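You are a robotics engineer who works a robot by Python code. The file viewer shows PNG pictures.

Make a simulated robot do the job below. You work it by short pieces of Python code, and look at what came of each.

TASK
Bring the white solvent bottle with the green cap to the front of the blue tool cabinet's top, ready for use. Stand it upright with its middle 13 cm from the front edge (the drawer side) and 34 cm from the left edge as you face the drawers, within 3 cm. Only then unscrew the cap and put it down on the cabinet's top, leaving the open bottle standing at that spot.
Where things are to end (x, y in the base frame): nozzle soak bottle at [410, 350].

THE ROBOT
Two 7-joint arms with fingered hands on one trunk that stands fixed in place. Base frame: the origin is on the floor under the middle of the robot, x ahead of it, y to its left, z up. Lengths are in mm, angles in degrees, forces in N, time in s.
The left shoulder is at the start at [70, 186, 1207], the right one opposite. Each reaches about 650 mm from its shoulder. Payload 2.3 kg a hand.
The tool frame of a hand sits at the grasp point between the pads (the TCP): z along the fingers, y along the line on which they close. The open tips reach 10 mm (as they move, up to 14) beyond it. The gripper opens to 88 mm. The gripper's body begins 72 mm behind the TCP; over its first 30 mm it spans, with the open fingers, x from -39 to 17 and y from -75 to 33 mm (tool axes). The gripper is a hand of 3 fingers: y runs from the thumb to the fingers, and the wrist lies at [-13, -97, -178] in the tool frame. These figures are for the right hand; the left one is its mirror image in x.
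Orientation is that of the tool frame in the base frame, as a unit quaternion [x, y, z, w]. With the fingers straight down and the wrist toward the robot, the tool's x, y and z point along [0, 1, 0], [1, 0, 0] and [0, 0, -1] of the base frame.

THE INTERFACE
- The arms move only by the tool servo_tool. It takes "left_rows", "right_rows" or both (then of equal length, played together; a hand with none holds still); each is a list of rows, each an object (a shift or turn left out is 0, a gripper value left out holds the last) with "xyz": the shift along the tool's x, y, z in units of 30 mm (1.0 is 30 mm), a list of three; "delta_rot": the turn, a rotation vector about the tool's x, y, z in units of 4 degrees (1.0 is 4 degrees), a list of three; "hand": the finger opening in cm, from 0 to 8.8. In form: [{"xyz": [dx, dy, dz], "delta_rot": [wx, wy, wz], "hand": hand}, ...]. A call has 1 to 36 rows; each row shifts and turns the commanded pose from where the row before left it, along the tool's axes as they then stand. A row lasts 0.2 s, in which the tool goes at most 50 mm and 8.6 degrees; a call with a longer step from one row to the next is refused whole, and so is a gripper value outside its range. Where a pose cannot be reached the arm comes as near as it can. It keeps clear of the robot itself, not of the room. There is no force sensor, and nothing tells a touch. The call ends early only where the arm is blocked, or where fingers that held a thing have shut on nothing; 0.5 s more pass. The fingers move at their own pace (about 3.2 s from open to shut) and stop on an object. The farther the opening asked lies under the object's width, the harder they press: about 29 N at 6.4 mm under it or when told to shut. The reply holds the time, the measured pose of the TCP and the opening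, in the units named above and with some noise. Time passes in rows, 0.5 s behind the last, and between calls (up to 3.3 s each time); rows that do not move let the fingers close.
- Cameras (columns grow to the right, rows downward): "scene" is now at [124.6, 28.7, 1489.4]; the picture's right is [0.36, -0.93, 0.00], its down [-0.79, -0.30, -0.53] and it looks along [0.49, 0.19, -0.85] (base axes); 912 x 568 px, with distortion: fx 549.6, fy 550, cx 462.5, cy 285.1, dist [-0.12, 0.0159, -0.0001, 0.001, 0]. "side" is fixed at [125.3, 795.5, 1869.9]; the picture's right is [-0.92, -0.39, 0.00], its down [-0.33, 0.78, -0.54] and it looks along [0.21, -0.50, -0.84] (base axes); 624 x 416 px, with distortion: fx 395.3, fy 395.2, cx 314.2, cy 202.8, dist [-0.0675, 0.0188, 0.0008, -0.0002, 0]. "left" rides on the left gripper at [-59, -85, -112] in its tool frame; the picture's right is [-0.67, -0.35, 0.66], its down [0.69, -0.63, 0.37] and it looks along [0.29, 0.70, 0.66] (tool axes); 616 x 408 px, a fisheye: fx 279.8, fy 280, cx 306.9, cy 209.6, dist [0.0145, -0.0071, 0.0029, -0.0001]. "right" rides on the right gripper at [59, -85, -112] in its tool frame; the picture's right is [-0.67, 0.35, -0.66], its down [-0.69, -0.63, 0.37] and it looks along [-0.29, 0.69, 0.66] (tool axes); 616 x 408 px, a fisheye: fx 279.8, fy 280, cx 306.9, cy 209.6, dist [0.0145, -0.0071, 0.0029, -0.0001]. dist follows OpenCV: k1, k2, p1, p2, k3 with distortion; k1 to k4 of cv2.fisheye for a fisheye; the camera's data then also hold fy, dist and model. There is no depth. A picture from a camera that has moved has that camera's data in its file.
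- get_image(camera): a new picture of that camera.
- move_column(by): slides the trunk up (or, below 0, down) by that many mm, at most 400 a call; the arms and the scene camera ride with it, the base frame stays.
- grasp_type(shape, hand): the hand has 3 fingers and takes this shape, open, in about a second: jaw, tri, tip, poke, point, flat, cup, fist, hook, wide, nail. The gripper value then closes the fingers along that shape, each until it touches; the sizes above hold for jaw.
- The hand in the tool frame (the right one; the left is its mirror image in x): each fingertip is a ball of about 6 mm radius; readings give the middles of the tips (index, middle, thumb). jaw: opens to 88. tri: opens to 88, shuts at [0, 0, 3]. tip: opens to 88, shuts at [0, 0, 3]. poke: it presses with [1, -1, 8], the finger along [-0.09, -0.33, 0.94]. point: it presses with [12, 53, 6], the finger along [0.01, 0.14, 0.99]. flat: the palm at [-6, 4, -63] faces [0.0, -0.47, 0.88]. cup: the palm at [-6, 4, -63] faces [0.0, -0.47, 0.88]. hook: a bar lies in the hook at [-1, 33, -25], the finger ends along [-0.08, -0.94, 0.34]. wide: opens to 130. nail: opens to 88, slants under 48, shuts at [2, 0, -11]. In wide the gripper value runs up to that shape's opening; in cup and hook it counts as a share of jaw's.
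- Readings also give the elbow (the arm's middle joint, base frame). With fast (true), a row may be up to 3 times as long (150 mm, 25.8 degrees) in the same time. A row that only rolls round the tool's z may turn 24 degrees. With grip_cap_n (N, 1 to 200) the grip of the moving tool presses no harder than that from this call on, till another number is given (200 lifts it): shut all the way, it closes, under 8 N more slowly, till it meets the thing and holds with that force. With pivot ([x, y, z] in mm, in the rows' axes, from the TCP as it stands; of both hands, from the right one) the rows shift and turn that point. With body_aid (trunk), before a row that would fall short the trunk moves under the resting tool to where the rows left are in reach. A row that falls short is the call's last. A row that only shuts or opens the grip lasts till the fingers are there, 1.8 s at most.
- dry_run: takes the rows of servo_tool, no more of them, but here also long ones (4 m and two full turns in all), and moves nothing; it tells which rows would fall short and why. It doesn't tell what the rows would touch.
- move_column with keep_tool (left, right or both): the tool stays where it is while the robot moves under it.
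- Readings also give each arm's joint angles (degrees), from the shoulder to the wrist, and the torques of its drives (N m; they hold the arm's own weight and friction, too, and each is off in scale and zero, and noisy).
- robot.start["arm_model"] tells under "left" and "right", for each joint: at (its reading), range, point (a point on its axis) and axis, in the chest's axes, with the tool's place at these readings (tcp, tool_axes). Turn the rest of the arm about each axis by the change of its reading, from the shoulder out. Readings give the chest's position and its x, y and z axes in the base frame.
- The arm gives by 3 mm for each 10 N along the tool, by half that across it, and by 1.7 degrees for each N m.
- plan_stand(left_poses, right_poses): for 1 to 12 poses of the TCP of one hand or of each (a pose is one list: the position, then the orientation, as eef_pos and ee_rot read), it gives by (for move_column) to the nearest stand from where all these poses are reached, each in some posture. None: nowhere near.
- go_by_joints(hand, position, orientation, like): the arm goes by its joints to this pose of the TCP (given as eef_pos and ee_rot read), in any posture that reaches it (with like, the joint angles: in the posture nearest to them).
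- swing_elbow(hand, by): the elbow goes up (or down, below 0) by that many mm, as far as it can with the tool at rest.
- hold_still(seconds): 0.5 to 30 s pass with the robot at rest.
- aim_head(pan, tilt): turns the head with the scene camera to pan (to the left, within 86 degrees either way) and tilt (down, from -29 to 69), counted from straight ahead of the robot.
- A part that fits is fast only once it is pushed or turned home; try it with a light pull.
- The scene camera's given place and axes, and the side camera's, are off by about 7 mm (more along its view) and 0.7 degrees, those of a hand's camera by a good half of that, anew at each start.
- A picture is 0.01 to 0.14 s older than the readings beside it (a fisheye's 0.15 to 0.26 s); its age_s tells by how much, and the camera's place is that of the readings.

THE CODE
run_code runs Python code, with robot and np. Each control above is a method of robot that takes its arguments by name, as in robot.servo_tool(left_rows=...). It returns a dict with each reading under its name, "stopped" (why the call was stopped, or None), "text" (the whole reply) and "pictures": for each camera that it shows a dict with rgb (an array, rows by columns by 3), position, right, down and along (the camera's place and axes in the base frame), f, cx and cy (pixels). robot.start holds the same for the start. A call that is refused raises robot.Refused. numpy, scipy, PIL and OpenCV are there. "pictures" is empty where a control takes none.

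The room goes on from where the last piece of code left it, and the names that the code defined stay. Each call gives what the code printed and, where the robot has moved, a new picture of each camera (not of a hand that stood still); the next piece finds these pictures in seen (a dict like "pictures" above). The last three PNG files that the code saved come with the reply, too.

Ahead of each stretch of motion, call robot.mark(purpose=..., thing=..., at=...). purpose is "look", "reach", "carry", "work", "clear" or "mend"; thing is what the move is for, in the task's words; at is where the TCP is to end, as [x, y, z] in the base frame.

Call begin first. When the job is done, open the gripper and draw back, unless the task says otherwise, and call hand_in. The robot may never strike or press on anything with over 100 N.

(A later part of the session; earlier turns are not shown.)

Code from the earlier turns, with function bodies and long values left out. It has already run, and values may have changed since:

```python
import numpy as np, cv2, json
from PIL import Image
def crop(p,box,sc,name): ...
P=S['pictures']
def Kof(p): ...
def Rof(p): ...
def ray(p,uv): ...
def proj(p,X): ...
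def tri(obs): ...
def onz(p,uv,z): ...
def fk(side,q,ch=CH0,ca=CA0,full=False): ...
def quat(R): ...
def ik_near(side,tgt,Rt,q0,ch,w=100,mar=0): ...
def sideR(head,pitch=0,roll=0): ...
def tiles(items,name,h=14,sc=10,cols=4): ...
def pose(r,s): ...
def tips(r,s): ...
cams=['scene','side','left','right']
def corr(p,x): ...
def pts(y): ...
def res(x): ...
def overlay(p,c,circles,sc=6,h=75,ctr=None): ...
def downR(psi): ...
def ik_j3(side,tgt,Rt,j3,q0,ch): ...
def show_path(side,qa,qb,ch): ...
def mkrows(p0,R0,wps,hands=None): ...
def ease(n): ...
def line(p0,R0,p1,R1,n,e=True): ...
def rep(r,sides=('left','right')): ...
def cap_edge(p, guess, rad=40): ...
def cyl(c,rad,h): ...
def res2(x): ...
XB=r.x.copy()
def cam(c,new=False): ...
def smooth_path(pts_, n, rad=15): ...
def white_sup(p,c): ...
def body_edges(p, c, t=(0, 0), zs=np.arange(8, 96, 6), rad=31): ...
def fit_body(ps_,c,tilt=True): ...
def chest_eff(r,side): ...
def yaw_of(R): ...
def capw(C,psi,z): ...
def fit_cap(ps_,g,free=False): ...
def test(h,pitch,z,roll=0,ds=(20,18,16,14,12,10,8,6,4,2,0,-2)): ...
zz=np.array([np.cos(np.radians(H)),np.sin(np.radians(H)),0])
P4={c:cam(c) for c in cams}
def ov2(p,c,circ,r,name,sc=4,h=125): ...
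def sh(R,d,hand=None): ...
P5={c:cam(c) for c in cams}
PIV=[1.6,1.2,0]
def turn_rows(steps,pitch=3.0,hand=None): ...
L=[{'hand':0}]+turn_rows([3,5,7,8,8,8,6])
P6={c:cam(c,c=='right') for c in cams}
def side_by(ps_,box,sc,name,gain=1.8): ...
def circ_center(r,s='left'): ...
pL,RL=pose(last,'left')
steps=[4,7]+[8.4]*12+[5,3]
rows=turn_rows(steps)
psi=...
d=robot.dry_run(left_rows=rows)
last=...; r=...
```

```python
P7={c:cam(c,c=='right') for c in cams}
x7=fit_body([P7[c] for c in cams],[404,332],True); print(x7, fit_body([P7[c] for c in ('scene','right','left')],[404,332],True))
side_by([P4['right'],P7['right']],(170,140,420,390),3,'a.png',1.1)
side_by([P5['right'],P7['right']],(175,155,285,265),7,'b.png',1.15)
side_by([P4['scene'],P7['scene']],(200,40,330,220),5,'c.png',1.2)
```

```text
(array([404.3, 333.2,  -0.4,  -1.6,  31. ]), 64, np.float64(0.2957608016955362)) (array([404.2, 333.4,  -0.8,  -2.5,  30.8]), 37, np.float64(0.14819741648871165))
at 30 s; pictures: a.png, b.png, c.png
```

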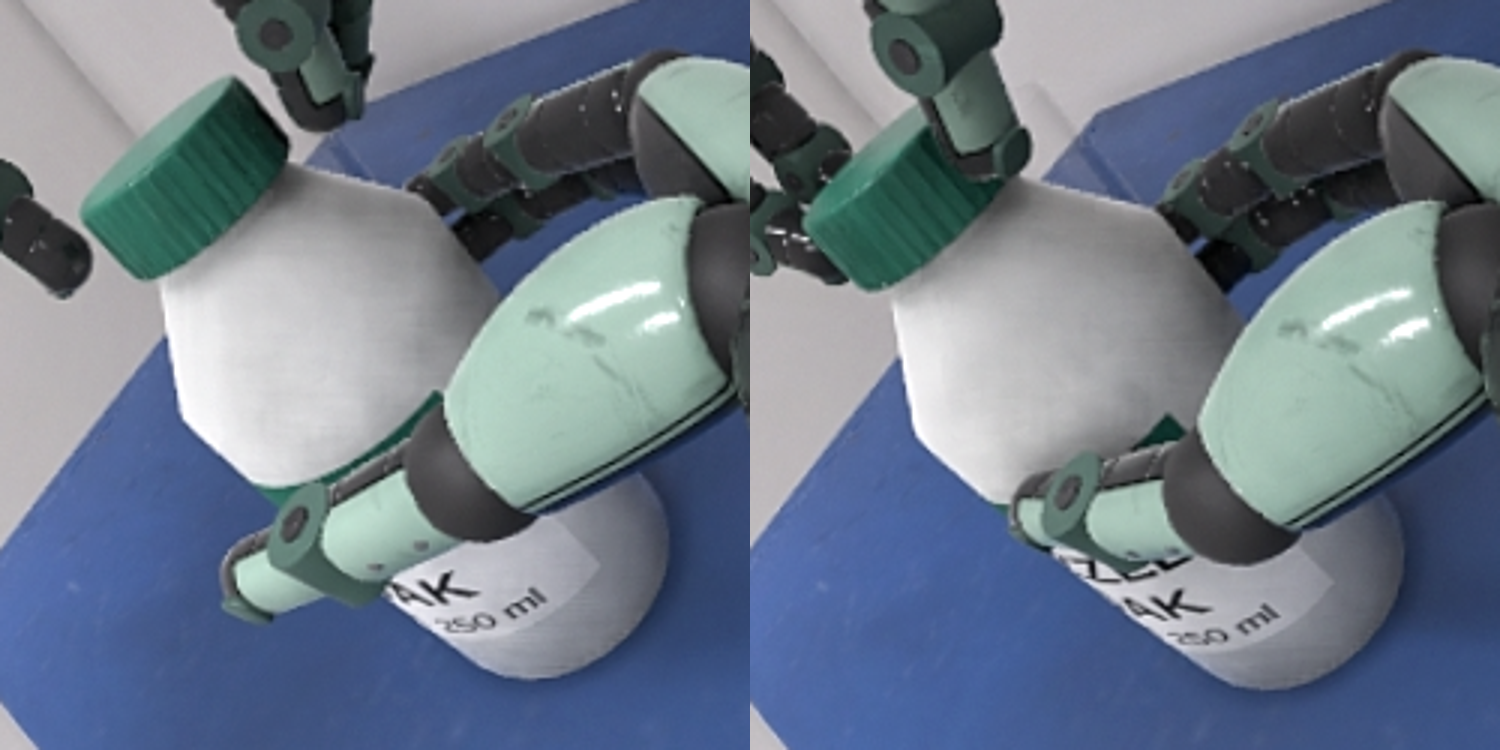

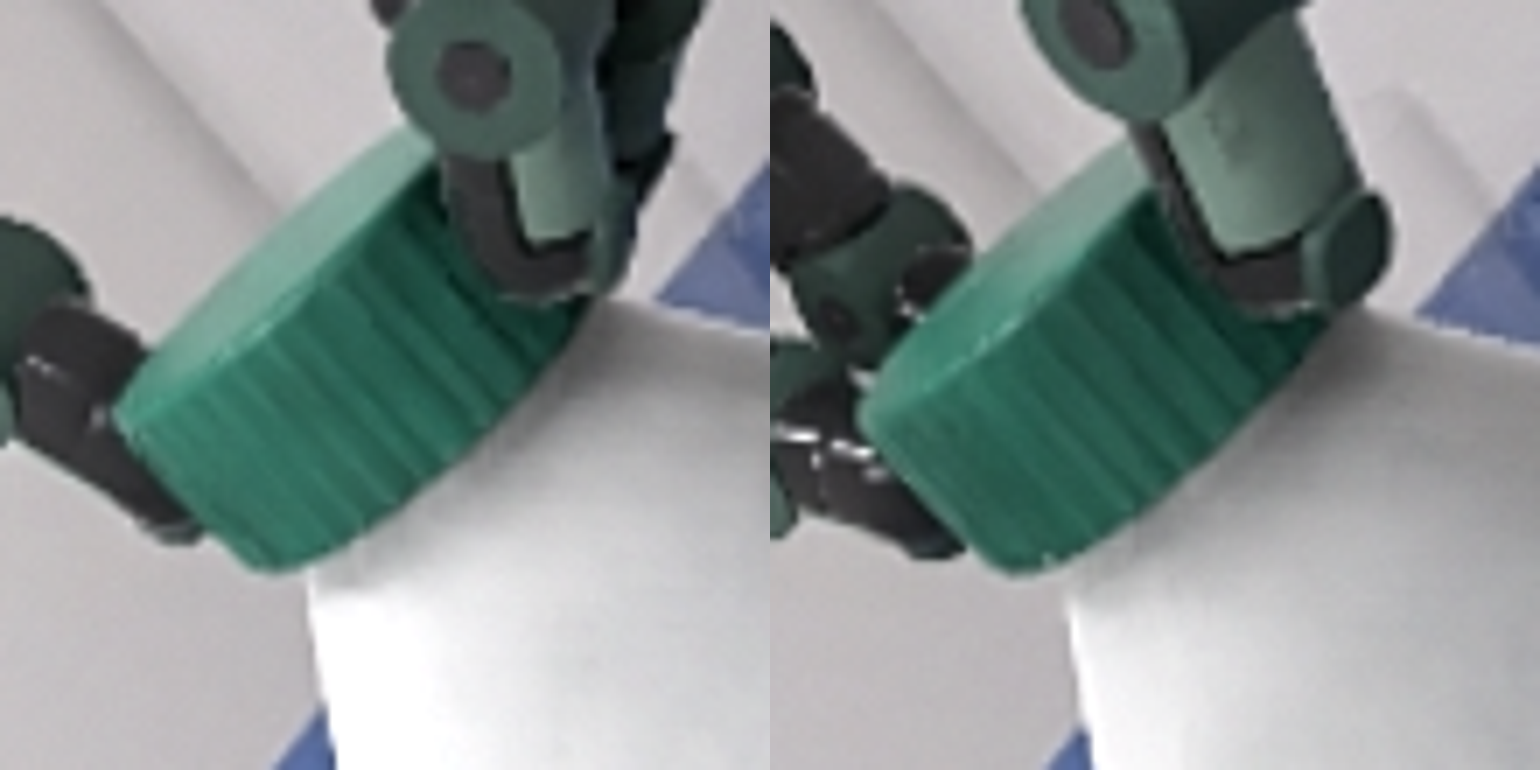

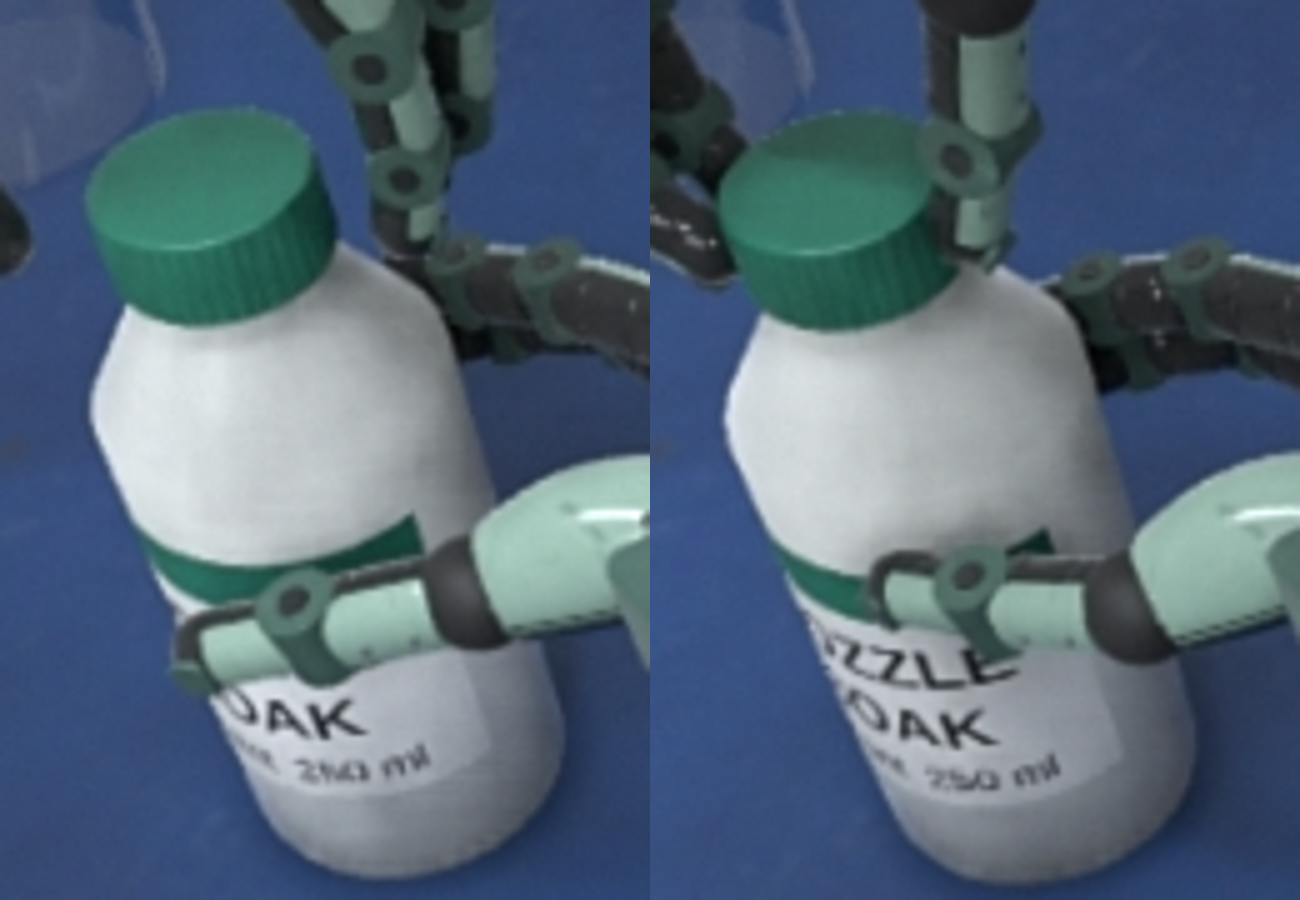

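```python
def wind_back(psi,total,shift):
    mid=total-2*(4+8); k=int(np.ceil(mid/19)); steps=[4,8]+[mid/k]*k+[8,4]; rows=[]
    for i,a in enumerate(steps):
        row={'delta_rot':[0,0,a/4]}
        if a<=8: row['xyz']=[float(v) for v in downR(psi).T@np.array(shift)/4/30]
        rows.append(row); psi-=a
    return rows
robot.mark(purpose='work',thing='green cap',at=[403,331,1109])
L=[{'hand':5.6}]+wind_back(103,165,[-1.0,2.8,0])
r=robot.servo_tool(left_rows=L,right_rows=[{'hand':0}]*len(L),grip_cap_n=15); rep(r); last=r
```

```text
t 33.3 stopped None chest [5.9, 4.5, 1097.8]
left [ 401.4  331.7 1108.5] y [ 46.8 -88.4  -0.2] z [  -0.2    0.1 -100. ] w 56.5 
   q [135.6, 55.6, 64.0, 49.2, -44.5, -100.1, -60.9] tq [4.61, -3.95, 2.07, -0.3, 0.28, 0.1, 0.02] el [183.4, 361.6, 1191.9] 
   tips [[-4.8, 34.3, 4.6], [10.0, 35.4, 4.3], [1.3, -34.5, 2.0]]
right [ 405.5  320.4 1054.4] y [98.6 16.9 -0.6] z [-16.9  97.6 -13.6] w 49.1 
   q [84.0, -22.3, 89.8, 56.4, 10.8, 17.0, -20.1] tq [5.78, -0.58, 3.6, 1.25, -0.24, -0.15, 0.06] el [272.7, -79.1, 1076.2] 
   tips [[4.8, 31.8, 3.0], [-9.5, 31.5, 3.3], [0.1, -33.2, 2.7]]
at 33 s; pictures: scene, right, left, side
```

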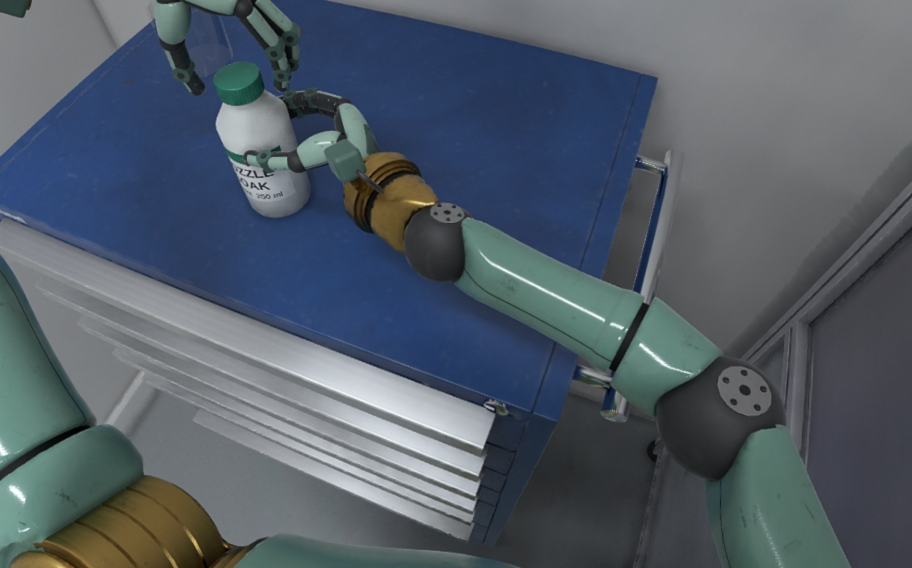

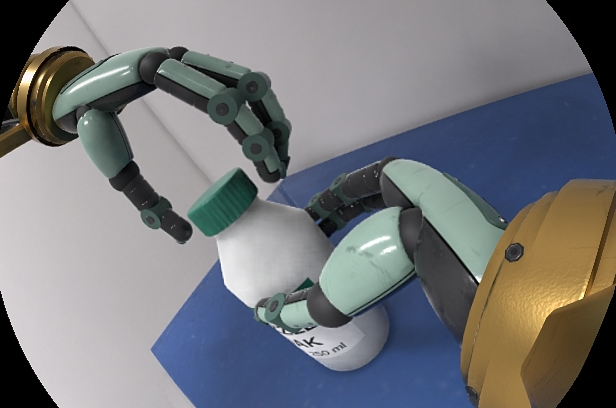

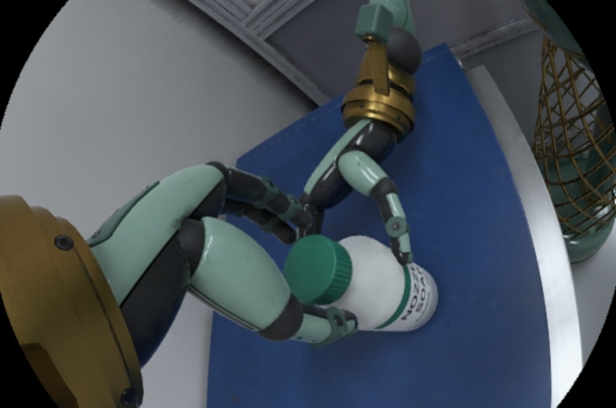

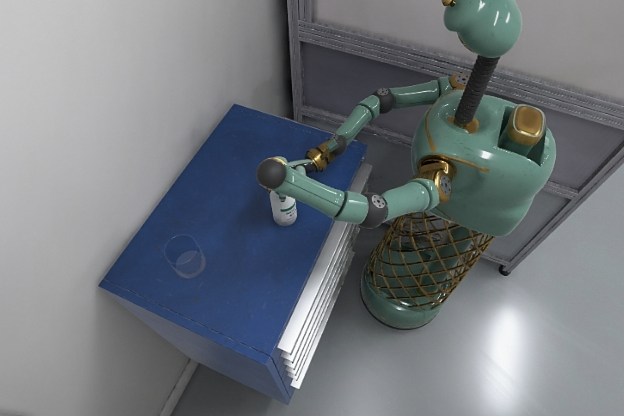

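```python
P8={c:cam(c) for c in cams}
c8=fit_cap([P8[c] for c in('scene','left','right')],[403,332,1112]); print(c8, fit_body([P8[c] for c in ('scene','right','left')],[404,332],True))
pL,RL=pose(last,'left'); PIV=[0.9,1.6,0]
dlt=c8[0]-(pL+RL@PIV); print(dlt); dlt[2]=0
dlt=np.clip(dlt*.8,-2.5,2.5)
steps=[3,6]+[8.4]*18+[5,3]
rows=[sh(RL,dlt,4.8),{'hand':0}]+turn_rows(steps,3.3)
d=robot.dry_run(left_rows=rows); print(d['text'])
if d['text'].startswith('every'):
    r=robot.servo_tool(left_rows=rows,pivot=PIV); rep(r); last=r; print(circ_center(last))
    P9={c:cam(c,True) for c in cams}
    print(fit_body([P9[c] for c in cams],[404,332],True))
    side_by([P7['right'],P9['right']],(170,150,280,260),7,'b.png',1.15)
    side_by([P8['scene'],P9['scene']],(200,40,330,220),5,'c.png',1.2)
```

```text
(array([ 404. ,  332. , 1113.5]), np.float64(0.5404326529488799)) (array([404.4, 332.7,   0.4,   0.1,  31. ]), 56, np.float64(0.14575068870921015))
[1.1 1.3 5. ]
every row is in reach
left fingertips at the last pose, as now bent (base frame): [[398.0, 367.0, 1106.0], [384.0, 364.0, 1106.0], [412.0, 299.0, 1108.0]]
t 39.4 stopped None chest [7.1, 3.5, 1095.1]
left [ 405.8  330.5 1110.7] y [-27.7  96.1   0. ] z [  -0.2   -0.  -100. ] w 29.9 
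   q [147.4, 21.5, 25.3, 64.5, -64.7, -106.8, 112.2] tq [4.94, -2.62, 1.27, -2.1, -0.04, 0.31, 0.07] el [203.9, 263.0, 1264.7] 
   tips [[-5.2, 20.9, 2.7], [9.3, 20.5, 2.7], [-0.2, -21.5, 1.9]]
right [ 407.6  320.6 1055.1] y [98.6 16.9 -0.6] z [-16.9  97.6 -13.6] w 49.5 
   q [84.3, -22.7, 89.6, 55.9, 11.2, 16.8, -20.1] tq [5.02, -2.38, 3.03, 1.72, -0.27, -0.67, -0.03] el [269.5, -75.9, 1079.1] 
   tips [[4.8, 31.8, 3.0], [-9.5, 31.5, 3.3], [1.6, -33.4, 3.2]]
(array([1.5, 0.2]), np.float64(21.758719046166174))
(array([403.9, 334. ,   3.5,  -2.2,  31.1]), 63, np.float64(0.3320653154109756))
at 39 s; pictures: scene, left, side, b.png, c.png
```

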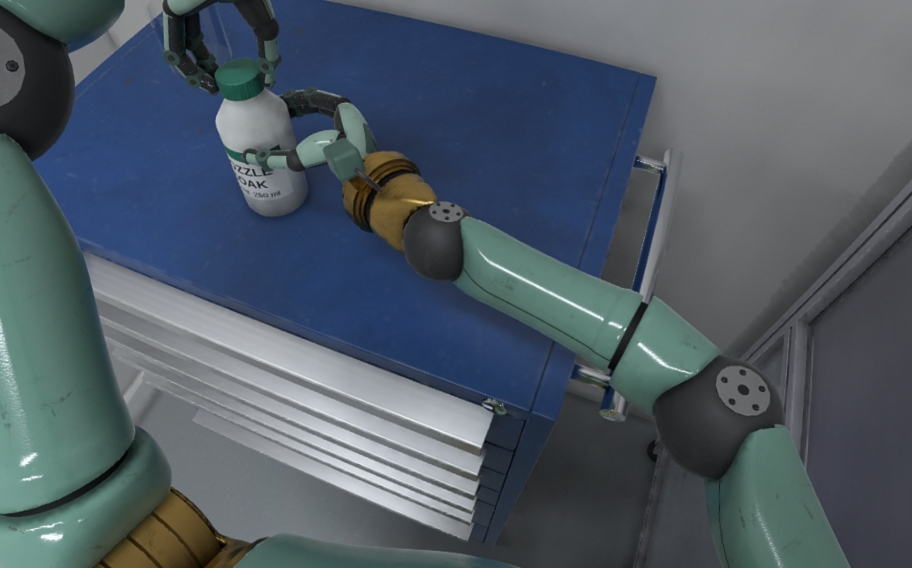

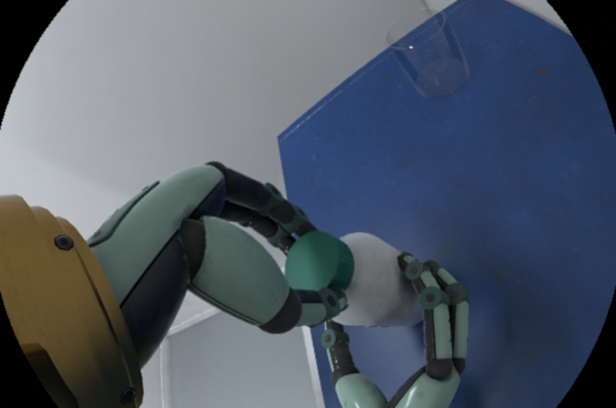

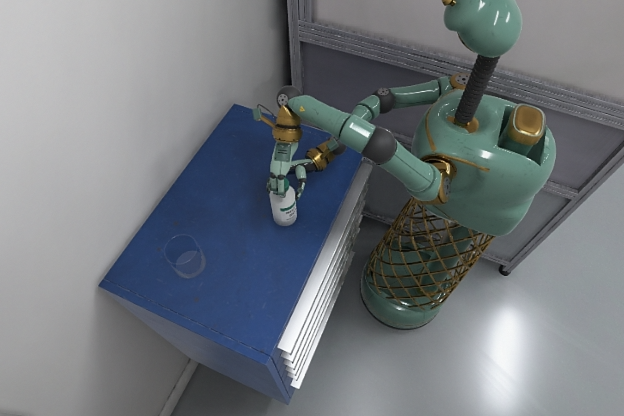

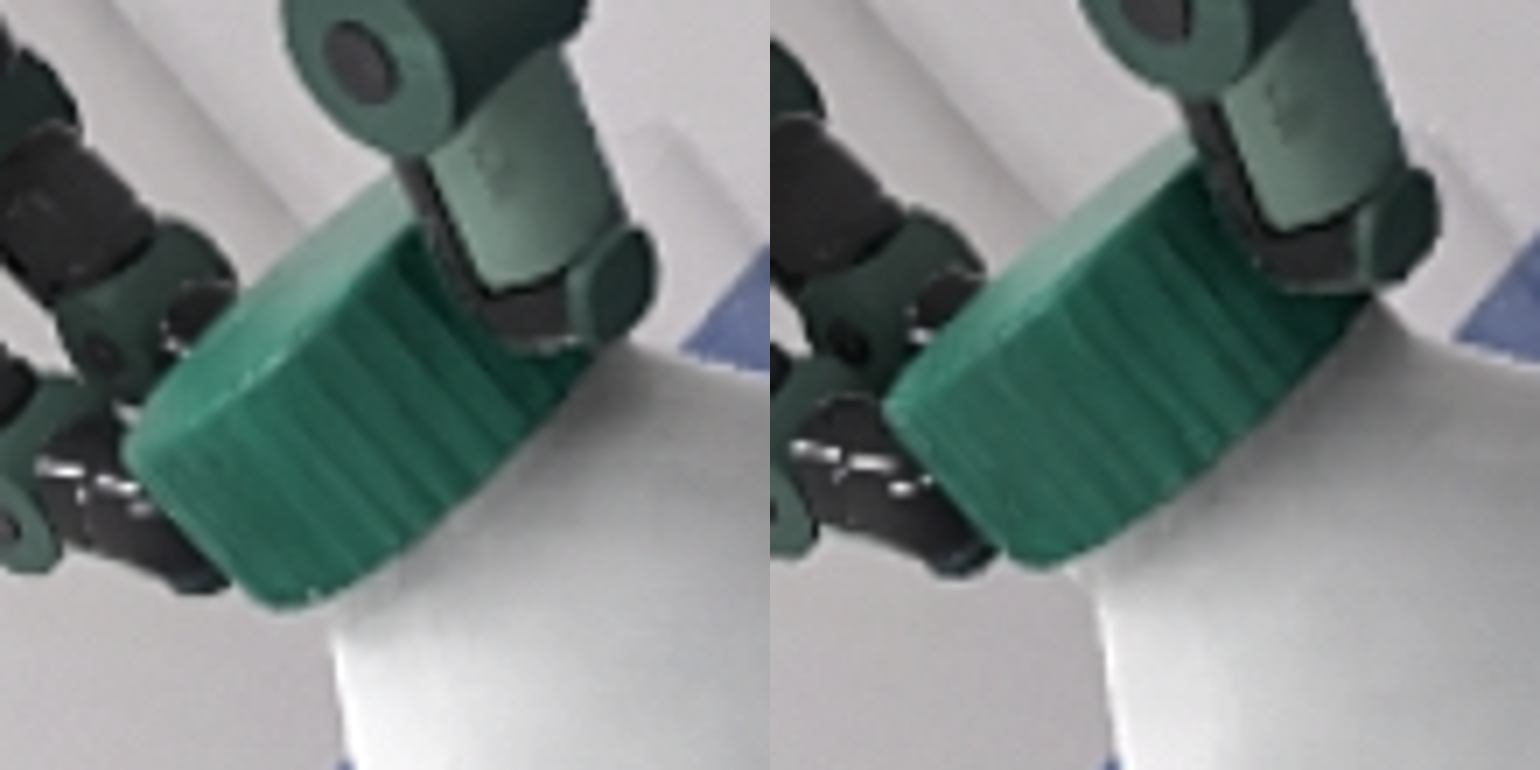

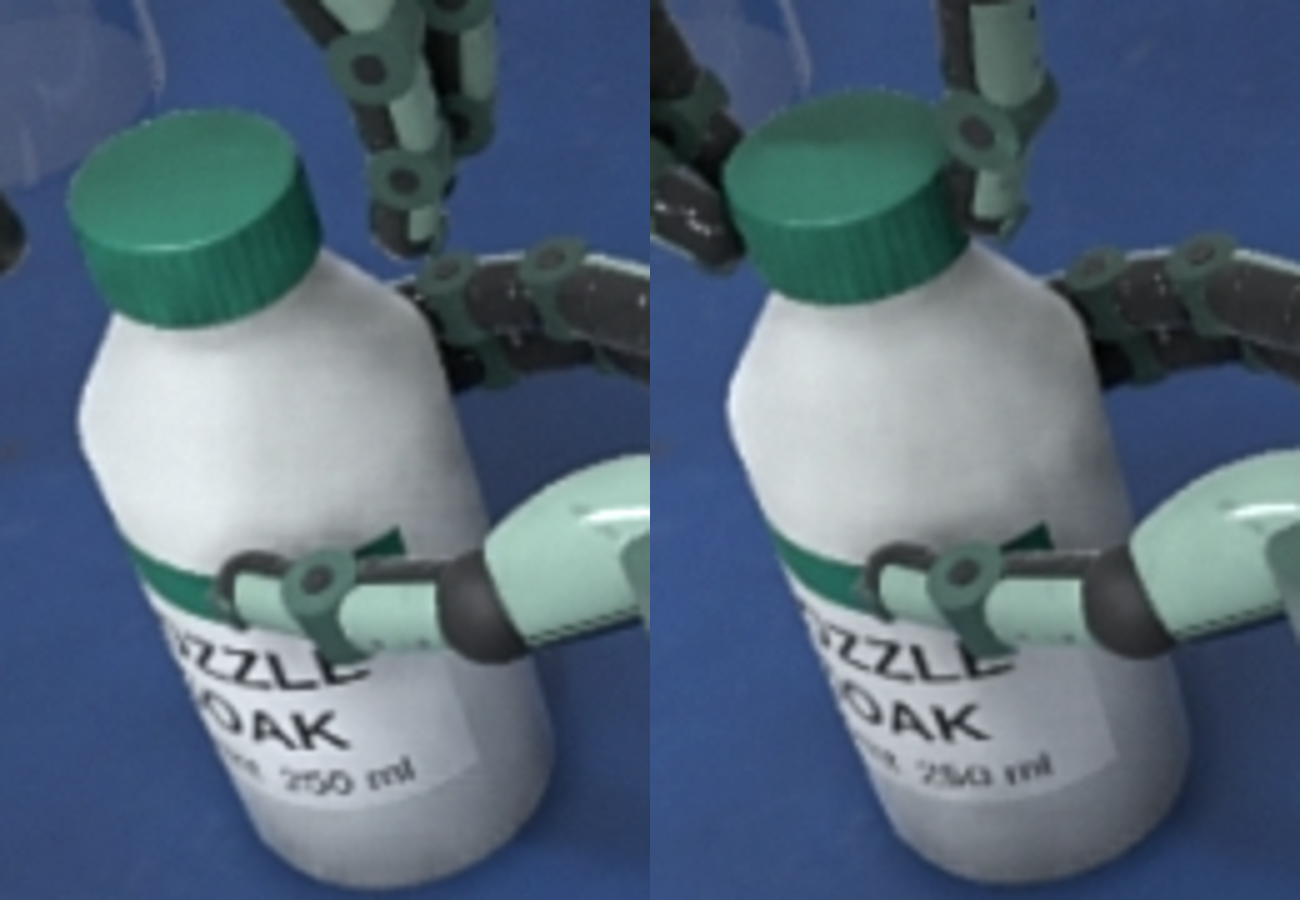

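```python
pL,RL=pose(last,'left')
robot.mark(purpose='work',thing='green cap',at=[404,331,1115])
r=robot.servo_tool(left_rows=[sh(RL,[-.8,.4,2]),sh(RL,[-.8,.4,2])]); rep(r); last=r
P10={c:cam(c,True) for c in cams}
print(fit_body([P10[c] for c in cams],[404,332],True))
side_by([P9['right'],P10['right']],(165,145,275,255),7,'b.png',1.15)
side_by([P9['scene'],P10['scene']],(200,40,330,220),5,'c.png',1.2)
```

```text
t 40.8 stopped None chest [5.6, 3.9, 1097.0]
left [ 402.6  331.3 1115.4] y [-27.7  96.1   0. ] z [  -0.2   -0.  -100. ] w 29.6 
   q [148.7, 18.9, 20.4, 63.9, -60.7, -104.8, 110.2] tq [5.2, -1.45, 0.69, -2.18, -0.35, 0.1, 0.01] el [200.6, 251.9, 1273.2] 
   tips [[-5.2, 20.9, 2.7], [9.3, 20.5, 2.7], [-1.0, -22.0, 2.1]]
right [ 405.2  320.9 1054.8] y [98.5 17.1 -0.6] z [-17.1  97.6 -13.8] w 49.4 
   q [84.0, -22.6, 89.7, 55.9, 10.9, 16.8, -20.1] tq [5.25, -0.97, 2.97, 0.61, -0.23, -0.19, 0.0] el [269.5, -75.9, 1079.1] 
   tips [[4.8, 31.8, 3.0], [-9.5, 31.5, 3.3], [0.2, -32.8, 3.1]]
(array([403.9, 334. ,   1.2,  -1.8,  31.2]), 59, np.float64(0.26269247537673657))
at 41 s; pictures: scene, left, side, b.png, c.png
```

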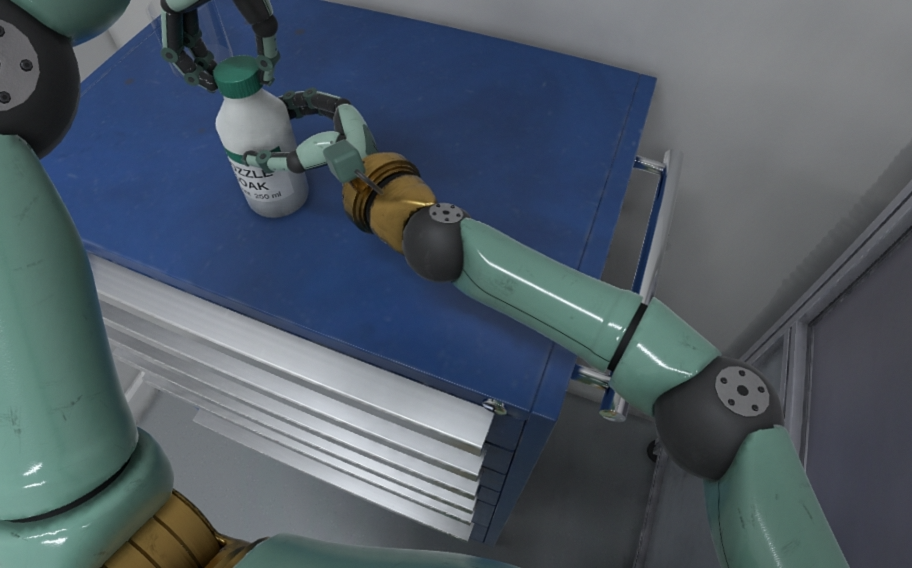

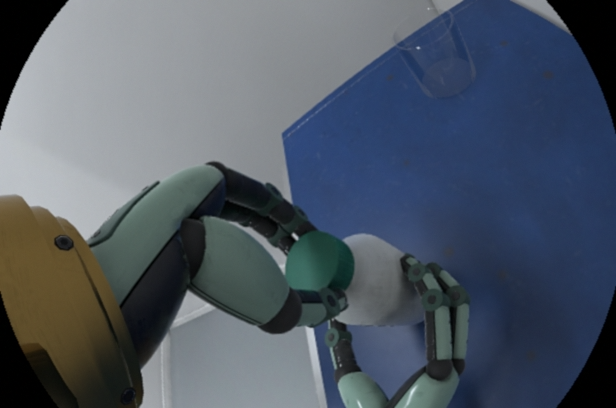

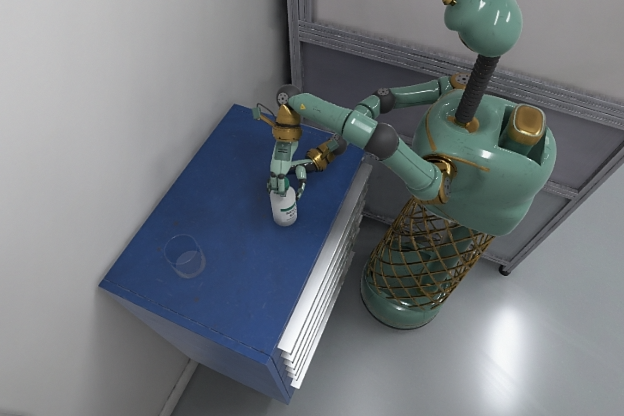

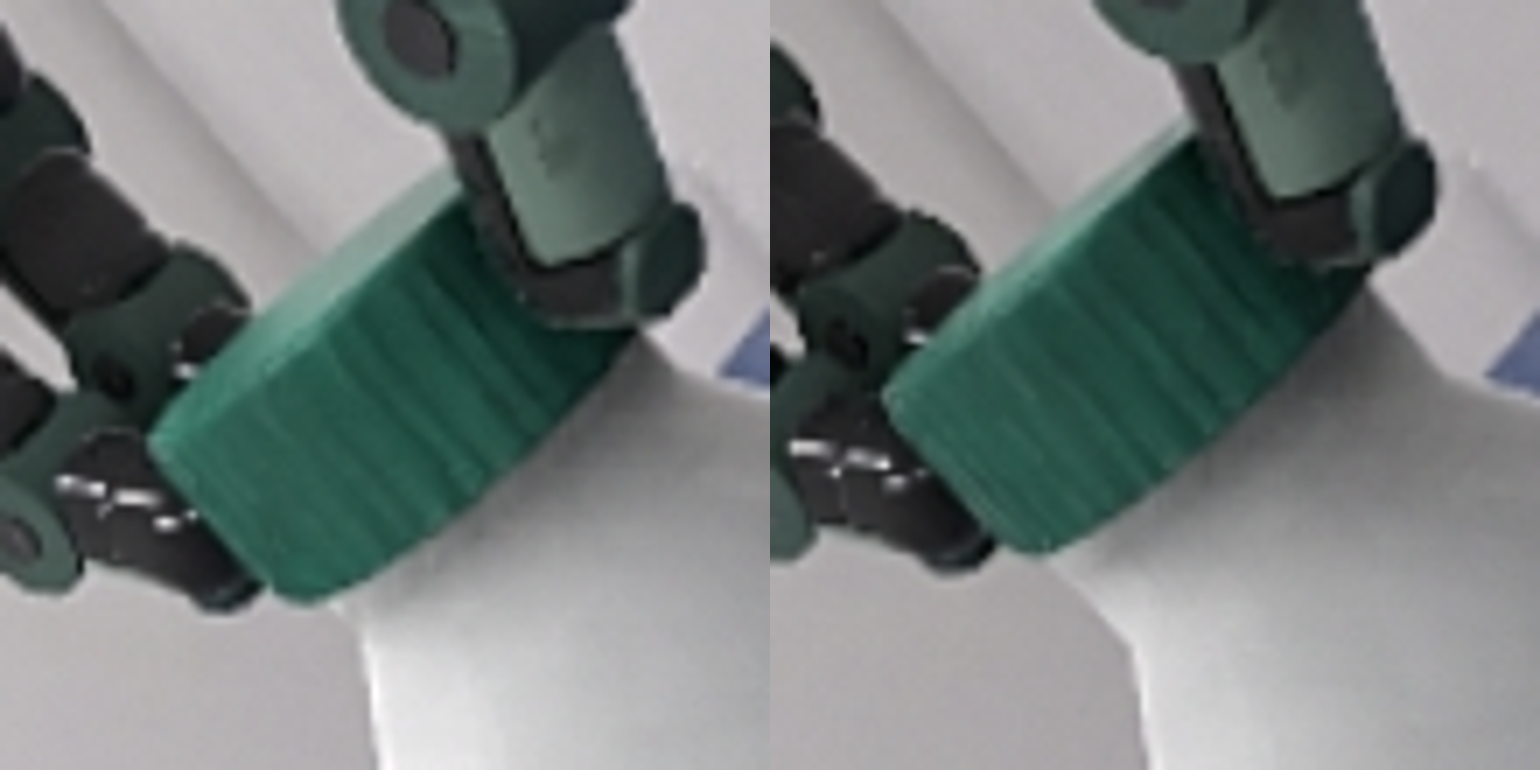

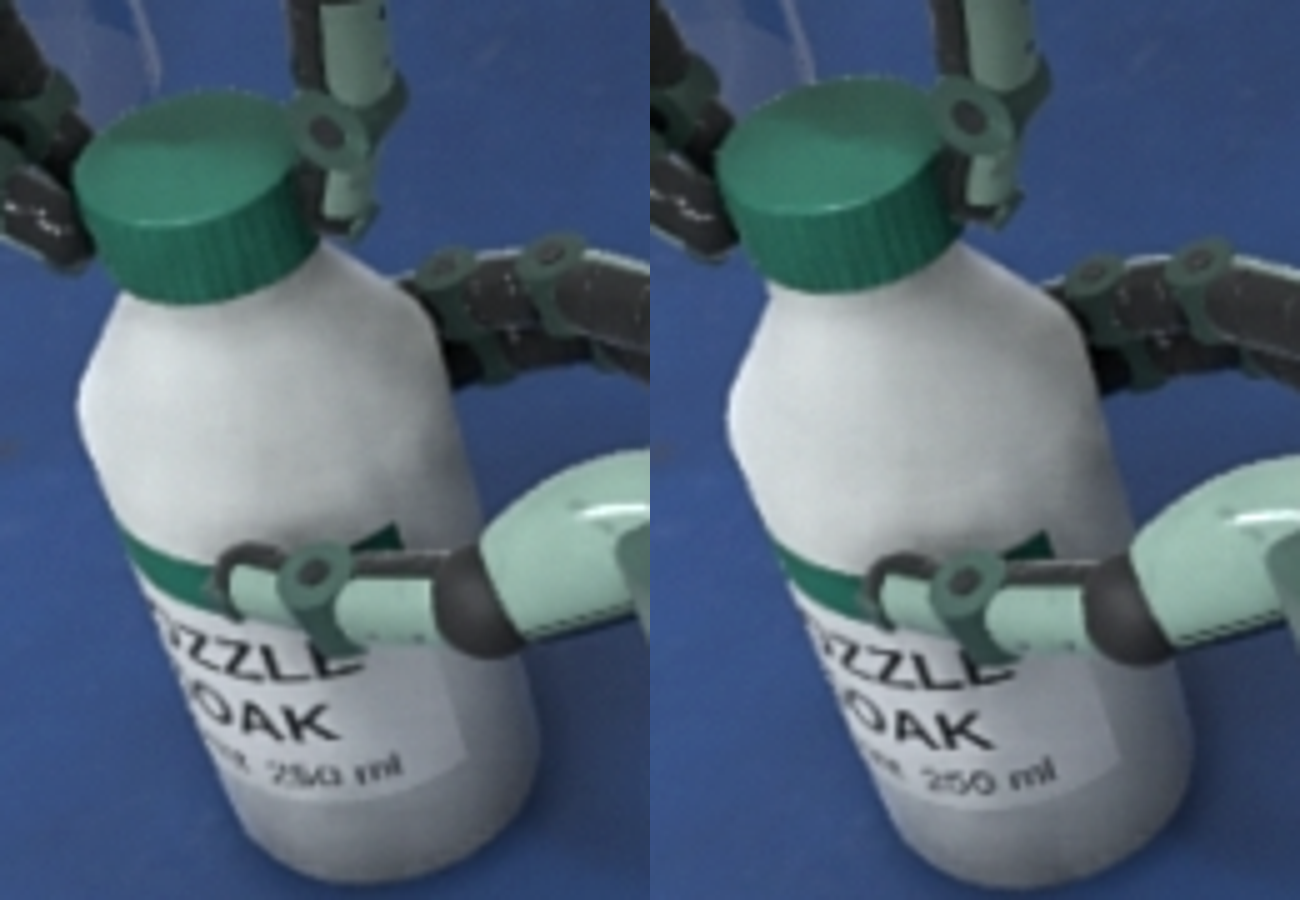

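```python
pL,RL=pose(last,'left'); psi0=yaw_of(RL); T=np.array([392,468,981.5]); n=26
pp,fr=smooth_path([pL,pL+[0,0,34],[T[0],T[1],pL[2]+28],T],n,rad=24)
k=np.r_[np.zeros(4),ease(15),np.ones(n-19)]
w=[(p,downR(psi0+(5-psi0)*a)) for p,a in zip(pp,k)]
for (p,R) in w:
    c=p+R@[-59,-85,-112]; print(p,round(yaw_of(R)),'cap off axis',round(np.linalg.norm(p[:2]-[404,333])),'cam',c,round(np.linalg.norm(c[:2]-[404,333])))
rows=mkrows(pL,RL,w)
d=robot.dry_run(left_rows=rows); print(d['text'])
if d['text'].startswith('every'):
    robot.mark(purpose='carry',thing='green cap',at=[392,468,982])
    r=robot.servo_tool(left_rows=rows); rep(r); last=r
```

```text
[ 402.6  331.3 1116.7] 106 cap off axis 2 cam [ 482.9  266.  1228.7] 103
[ 402.6  331.3 1120.5] 106 cap off axis 2 cam [ 482.9  266.  1232.5] 103
[ 402.6  331.3 1126.7] 106 cap off axis 2 cam [ 482.9  266.  1238.7] 103
[ 402.6  331.7 1134.8] 106 cap off axis 2 cam [ 482.8  266.4 1246.8] 103
[ 402.1  337.9 1142.3] 103 cap off axis 5 cam [ 478.8  268.5 1254.3] 99
[ 401.2  349.  1145.9] 97 cap off axis 16 cam [ 470.2  271.9 1257.9] 90
[ 400.2  362.1 1147.3] 89 cap off axis 29 cam [ 458.5  276.5 1259.3] 78
[ 399.1  376.5 1147.4] 82 cap off axis 44 cam [ 445.6  284.1 1259.4] 64
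[ 397.9  391.9 1146.7] 74 cap off axis 59 cam [ 431.9  294.2 1258.7] 48
[ 396.6  408.2 1146. ] 67 cap off axis 76 cam [ 417.5  306.8 1258. ] 29
[ 395.3  425.1 1145. ] 59 cap off axis 92 cam [ 402.7  321.9 1257. ] 11
[ 394.   441.9 1141.1] 52 cap off axis 109 cam [ 387.8  338.6 1253.1] 17
[ 392.9  456.3 1131.4] 44 cap off axis 124 cam [ 373.2  354.7 1243.4] 38
[ 392.2  464.9 1116.3] 37 cap off axis 132 cam [ 359.3  366.8 1228.3] 56
[ 392.   467.8 1099.3] 29 cap off axis 135 cam [ 346.5  374.8 1211.3] 71
[ 392.   468.  1082.3] 22 cap off axis 136 cam [ 334.7  381.9 1194.3] 85
[ 392.  468. 1066.] 14 cap off axis 136 cam [ 323.9  390.1 1178. ] 98
[ 392.   468.  1050.5] 8 cap off axis 136 cam [ 316.1  397.7 1162.5] 109
[ 392.  468. 1036.] 5 cap off axis 136 cam [ 312.5  401.8 1148. ] 115
[ 392.   468.  1022.8] 5 cap off axis 136 cam [ 312.5  401.8 1134.8] 115
[ 392.  468. 1011.] 5 cap off axis 136 cam [ 312.5  401.8 1123. ] 115
[ 392.  468. 1001.] 5 cap off axis 136 cam [ 312.5  401.8 1113. ] 115
[392.  468.  992.8] 5 cap off axis 136 cam [ 312.5  401.8 1104.8] 115
[392.  468.  986.6] 5 cap off axis 136 cam [ 312.5  401.8 1098.6] 115
[392.  468.  982.8] 5 cap off axis 136 cam [ 312.5  401.8 1094.8] 115
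[392.  468.  981.5] 5 cap off axis 136 cam [ 312.5  401.8 1093.5] 115
every row is in reach
left fingertips at the last pose, as now bent (base frame): [[415.0, 465.0, 977.0], [413.0, 479.0, 977.0], [372.0, 465.0, 978.0]]
t 46.3 stopped None chest [4.3, 4.4, 1096.9]
left [394.1 469.9 980.6] y [99.6  9.2  0. ] z [  -0.     0.6 -100. ] w 29.4 
   q [150.8, 89.2, 44.9, 81.4, -90.0, -68.4, -3.3] tq [2.19, -5.71, 2.17, 0.03, 0.16, 0.26, -0.03] el [93.8, 413.9, 1106.0] 
   tips [[-5.2, 20.9, 2.7], [9.3, 20.5, 2.7], [0.6, -22.0, 1.5]]
right [ 405.2  321.2 1054.7] y [98.5 17.1 -0.6] z [-17.1  97.6 -13.8] w 49.4 
   q [84.1, -22.2, 89.7, 56.4, 10.9, 16.8, -20.1] tq [5.3, -0.85, 3.56, 0.69, -0.3, -0.28, 0.05] el [271.3, -80.0, 1074.9] 
   tips [[4.8, 31.8, 3.0], [-9.5, 31.5, 3.3], [0.2, -32.8, 3.1]]
at 46 s; pictures: scene, left, side
```

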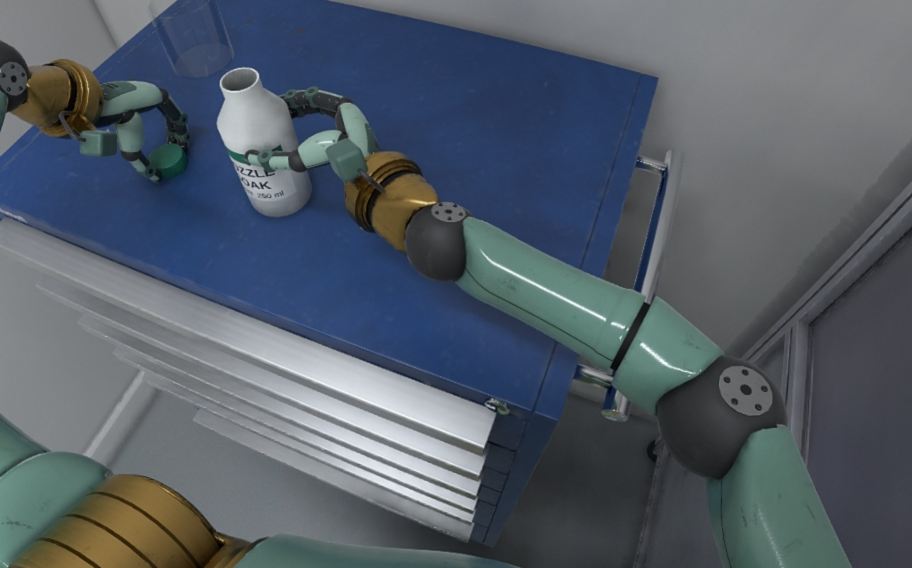

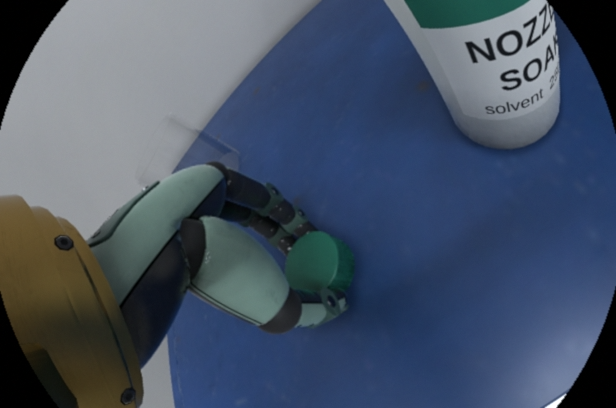

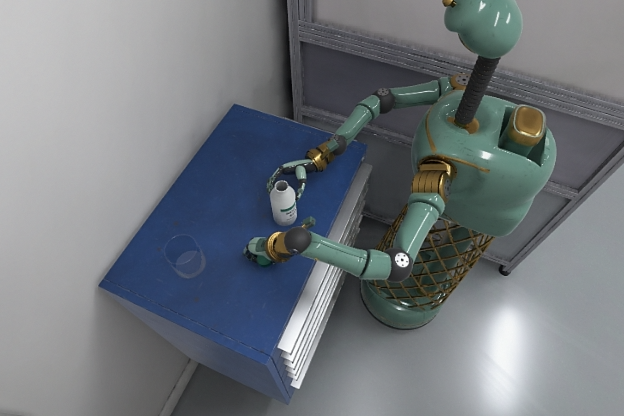

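```python
pL,RL=pose(last,'left'); pR,R_R=pose(last,'right')
print(fit_body([cam(c,True) for c in cams],[404,333],True))
n=9; t=np.arange(1,n+1)/n; s=3*t*t-2*t**3
TL=pL+[-12,14,140]; TRr=pR-95*zz+[0,0,16]
L=[{'hand':5.2}]+mkrows(pL,RL,[(pL+(TL-pL)*[k*k,k*k,k],RL) for k in s])
Rr=[{'hand':8.4}]+mkrows(pR,R_R,[(pR+(TRr-pR)*k,R_R) for k in s])
L[4]['hand']=8.0
d=robot.dry_run(left_rows=L,right_rows=Rr); print(d['text'])
if d['text'].startswith('every'):
    robot.mark(purpose='clear',thing='green cap and open solvent bottle',at=[float(round(v)) for v in TL])
    r=robot.servo_tool(left_rows=L,right_rows=Rr); rep(r); last=r
```

```text
(array([404.9, 333.9,   0.1,  -0.3,  31.1]), 80, np.float64(0.25685680932429733))
every row is in reach
left fingertips at the last pose, as now bent (base frame): [[403.0, 480.0, 1117.0], [401.0, 493.0, 1117.0], [360.0, 481.0, 1118.0]]
right fingertips at the last pose, as now bent (base frame): [[453.0, 236.0, 1076.0], [453.0, 235.0, 1062.0], [389.0, 225.0, 1071.0]]
t 50.3 stopped None chest [5.3, 3.3, 1096.6]
left [ 382.5  481.9 1120.9] y [99.6  9.   0. ] z [  -0.     0.6 -100. ] w 80.3 
   q [157.1, 67.4, 50.2, 52.3, -77.3, -86.6, -15.2] tq [3.64, -5.27, 1.98, 0.22, 0.14, 0.34, 0.08] el [124.1, 389.7, 1187.4] 
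   tips [[-5.1, 46.3, 3.4], [9.1, 46.1, 3.0], [0.7, -45.9, 2.7]]
right [ 422.1  228.  1071.9] y [98.5 17.1 -0.6] z [-17.1  97.6 -13.8] w 79.6 
   q [86.9, 2.7, 90.7, 84.8, 15.1, 20.5, -21.9] tq [5.9, -0.22, 3.95, 0.61, -0.25, -0.13, 0.04] el [298.9, -174.3, 1086.2] 
   tips [[5.4, 47.9, 3.1], [-9.6, 47.9, 3.5], [0.2, -48.7, 2.5]]
at 50 s; pictures: scene, right, left, side
```

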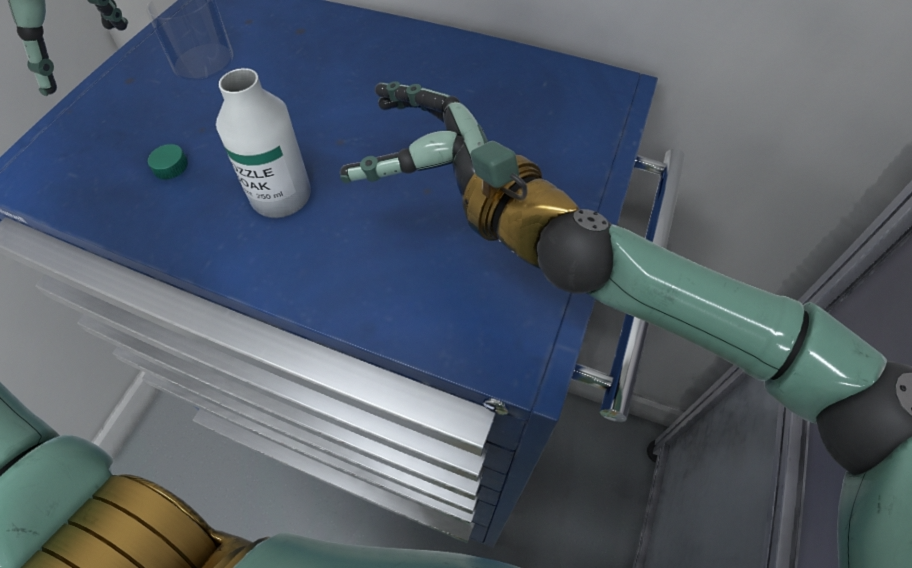

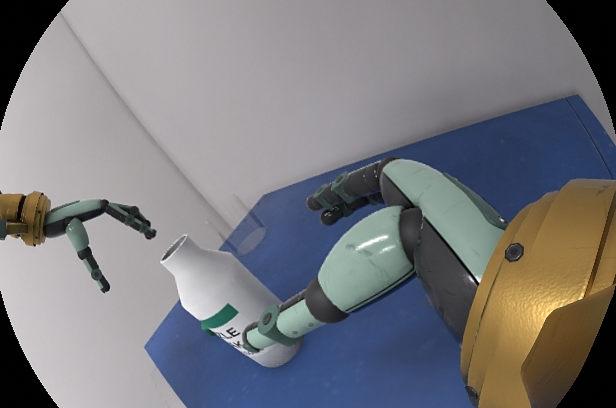

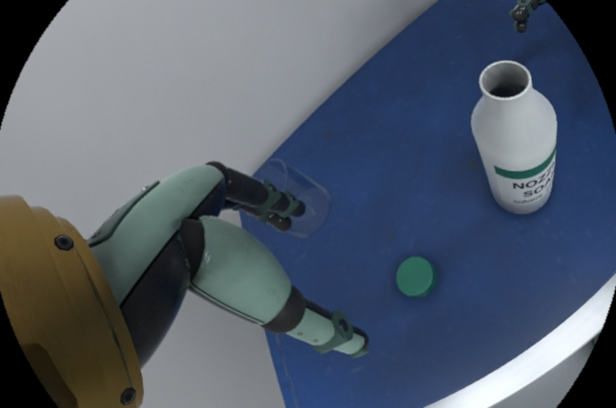

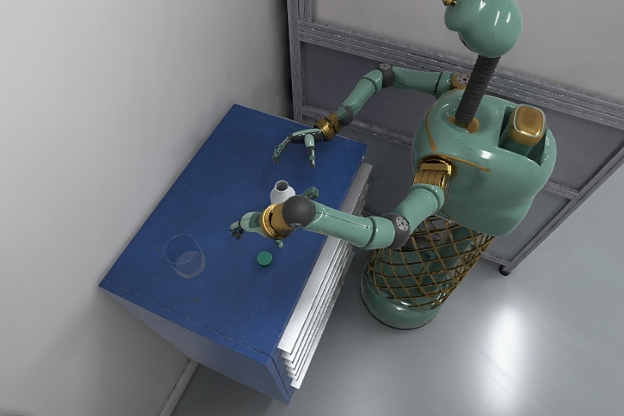

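```python
PF={c:cam(c,True) for c in cams}
x,nr,e=fit_body([PF[c] for c in('scene','left','right')],[404,333],True); print(x,nr,e)
cp=pts(XB[24:37]); front=(cp['FL'][0]+cp['FR'][0])/2; left=(cp['FL'][1]+cp['BL'][1])/2
print('from front',x[0]-front,'from left',left-x[1],'off goal',np.linalg.norm(x[:2]-[410,350]),'tilt',np.degrees(np.hypot(*x[2:4])/140))
print('cap',fit_cap([PF[c] for c in('scene','left','side')],[395,471,986]))
side_by([P['side'],PF['side']],(140,150,340,300),4,'a.png',1.3)
```

```text
[404.2 332.7   0.7  -0.3  30.9] 81 0.31171802397793513
from front 120.78418650619079 from left 357.48807736395565 off goal 18.256200160504882 tilt 0.3334998833022239
cap (array([396.2, 468.4, 987. ]), np.float64(0.4812357208493978))
at 50 s; pictures: a.png
```

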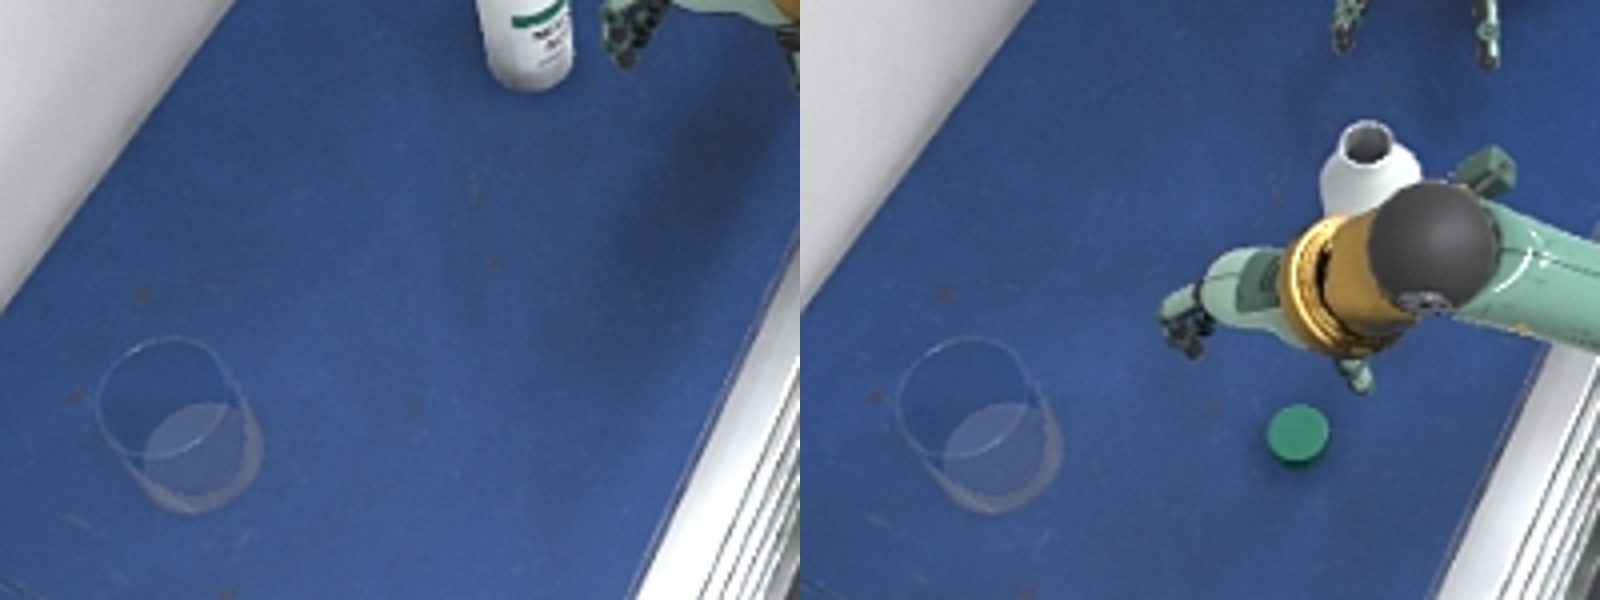

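Request:
hand_in()

```text
Handed in.
```

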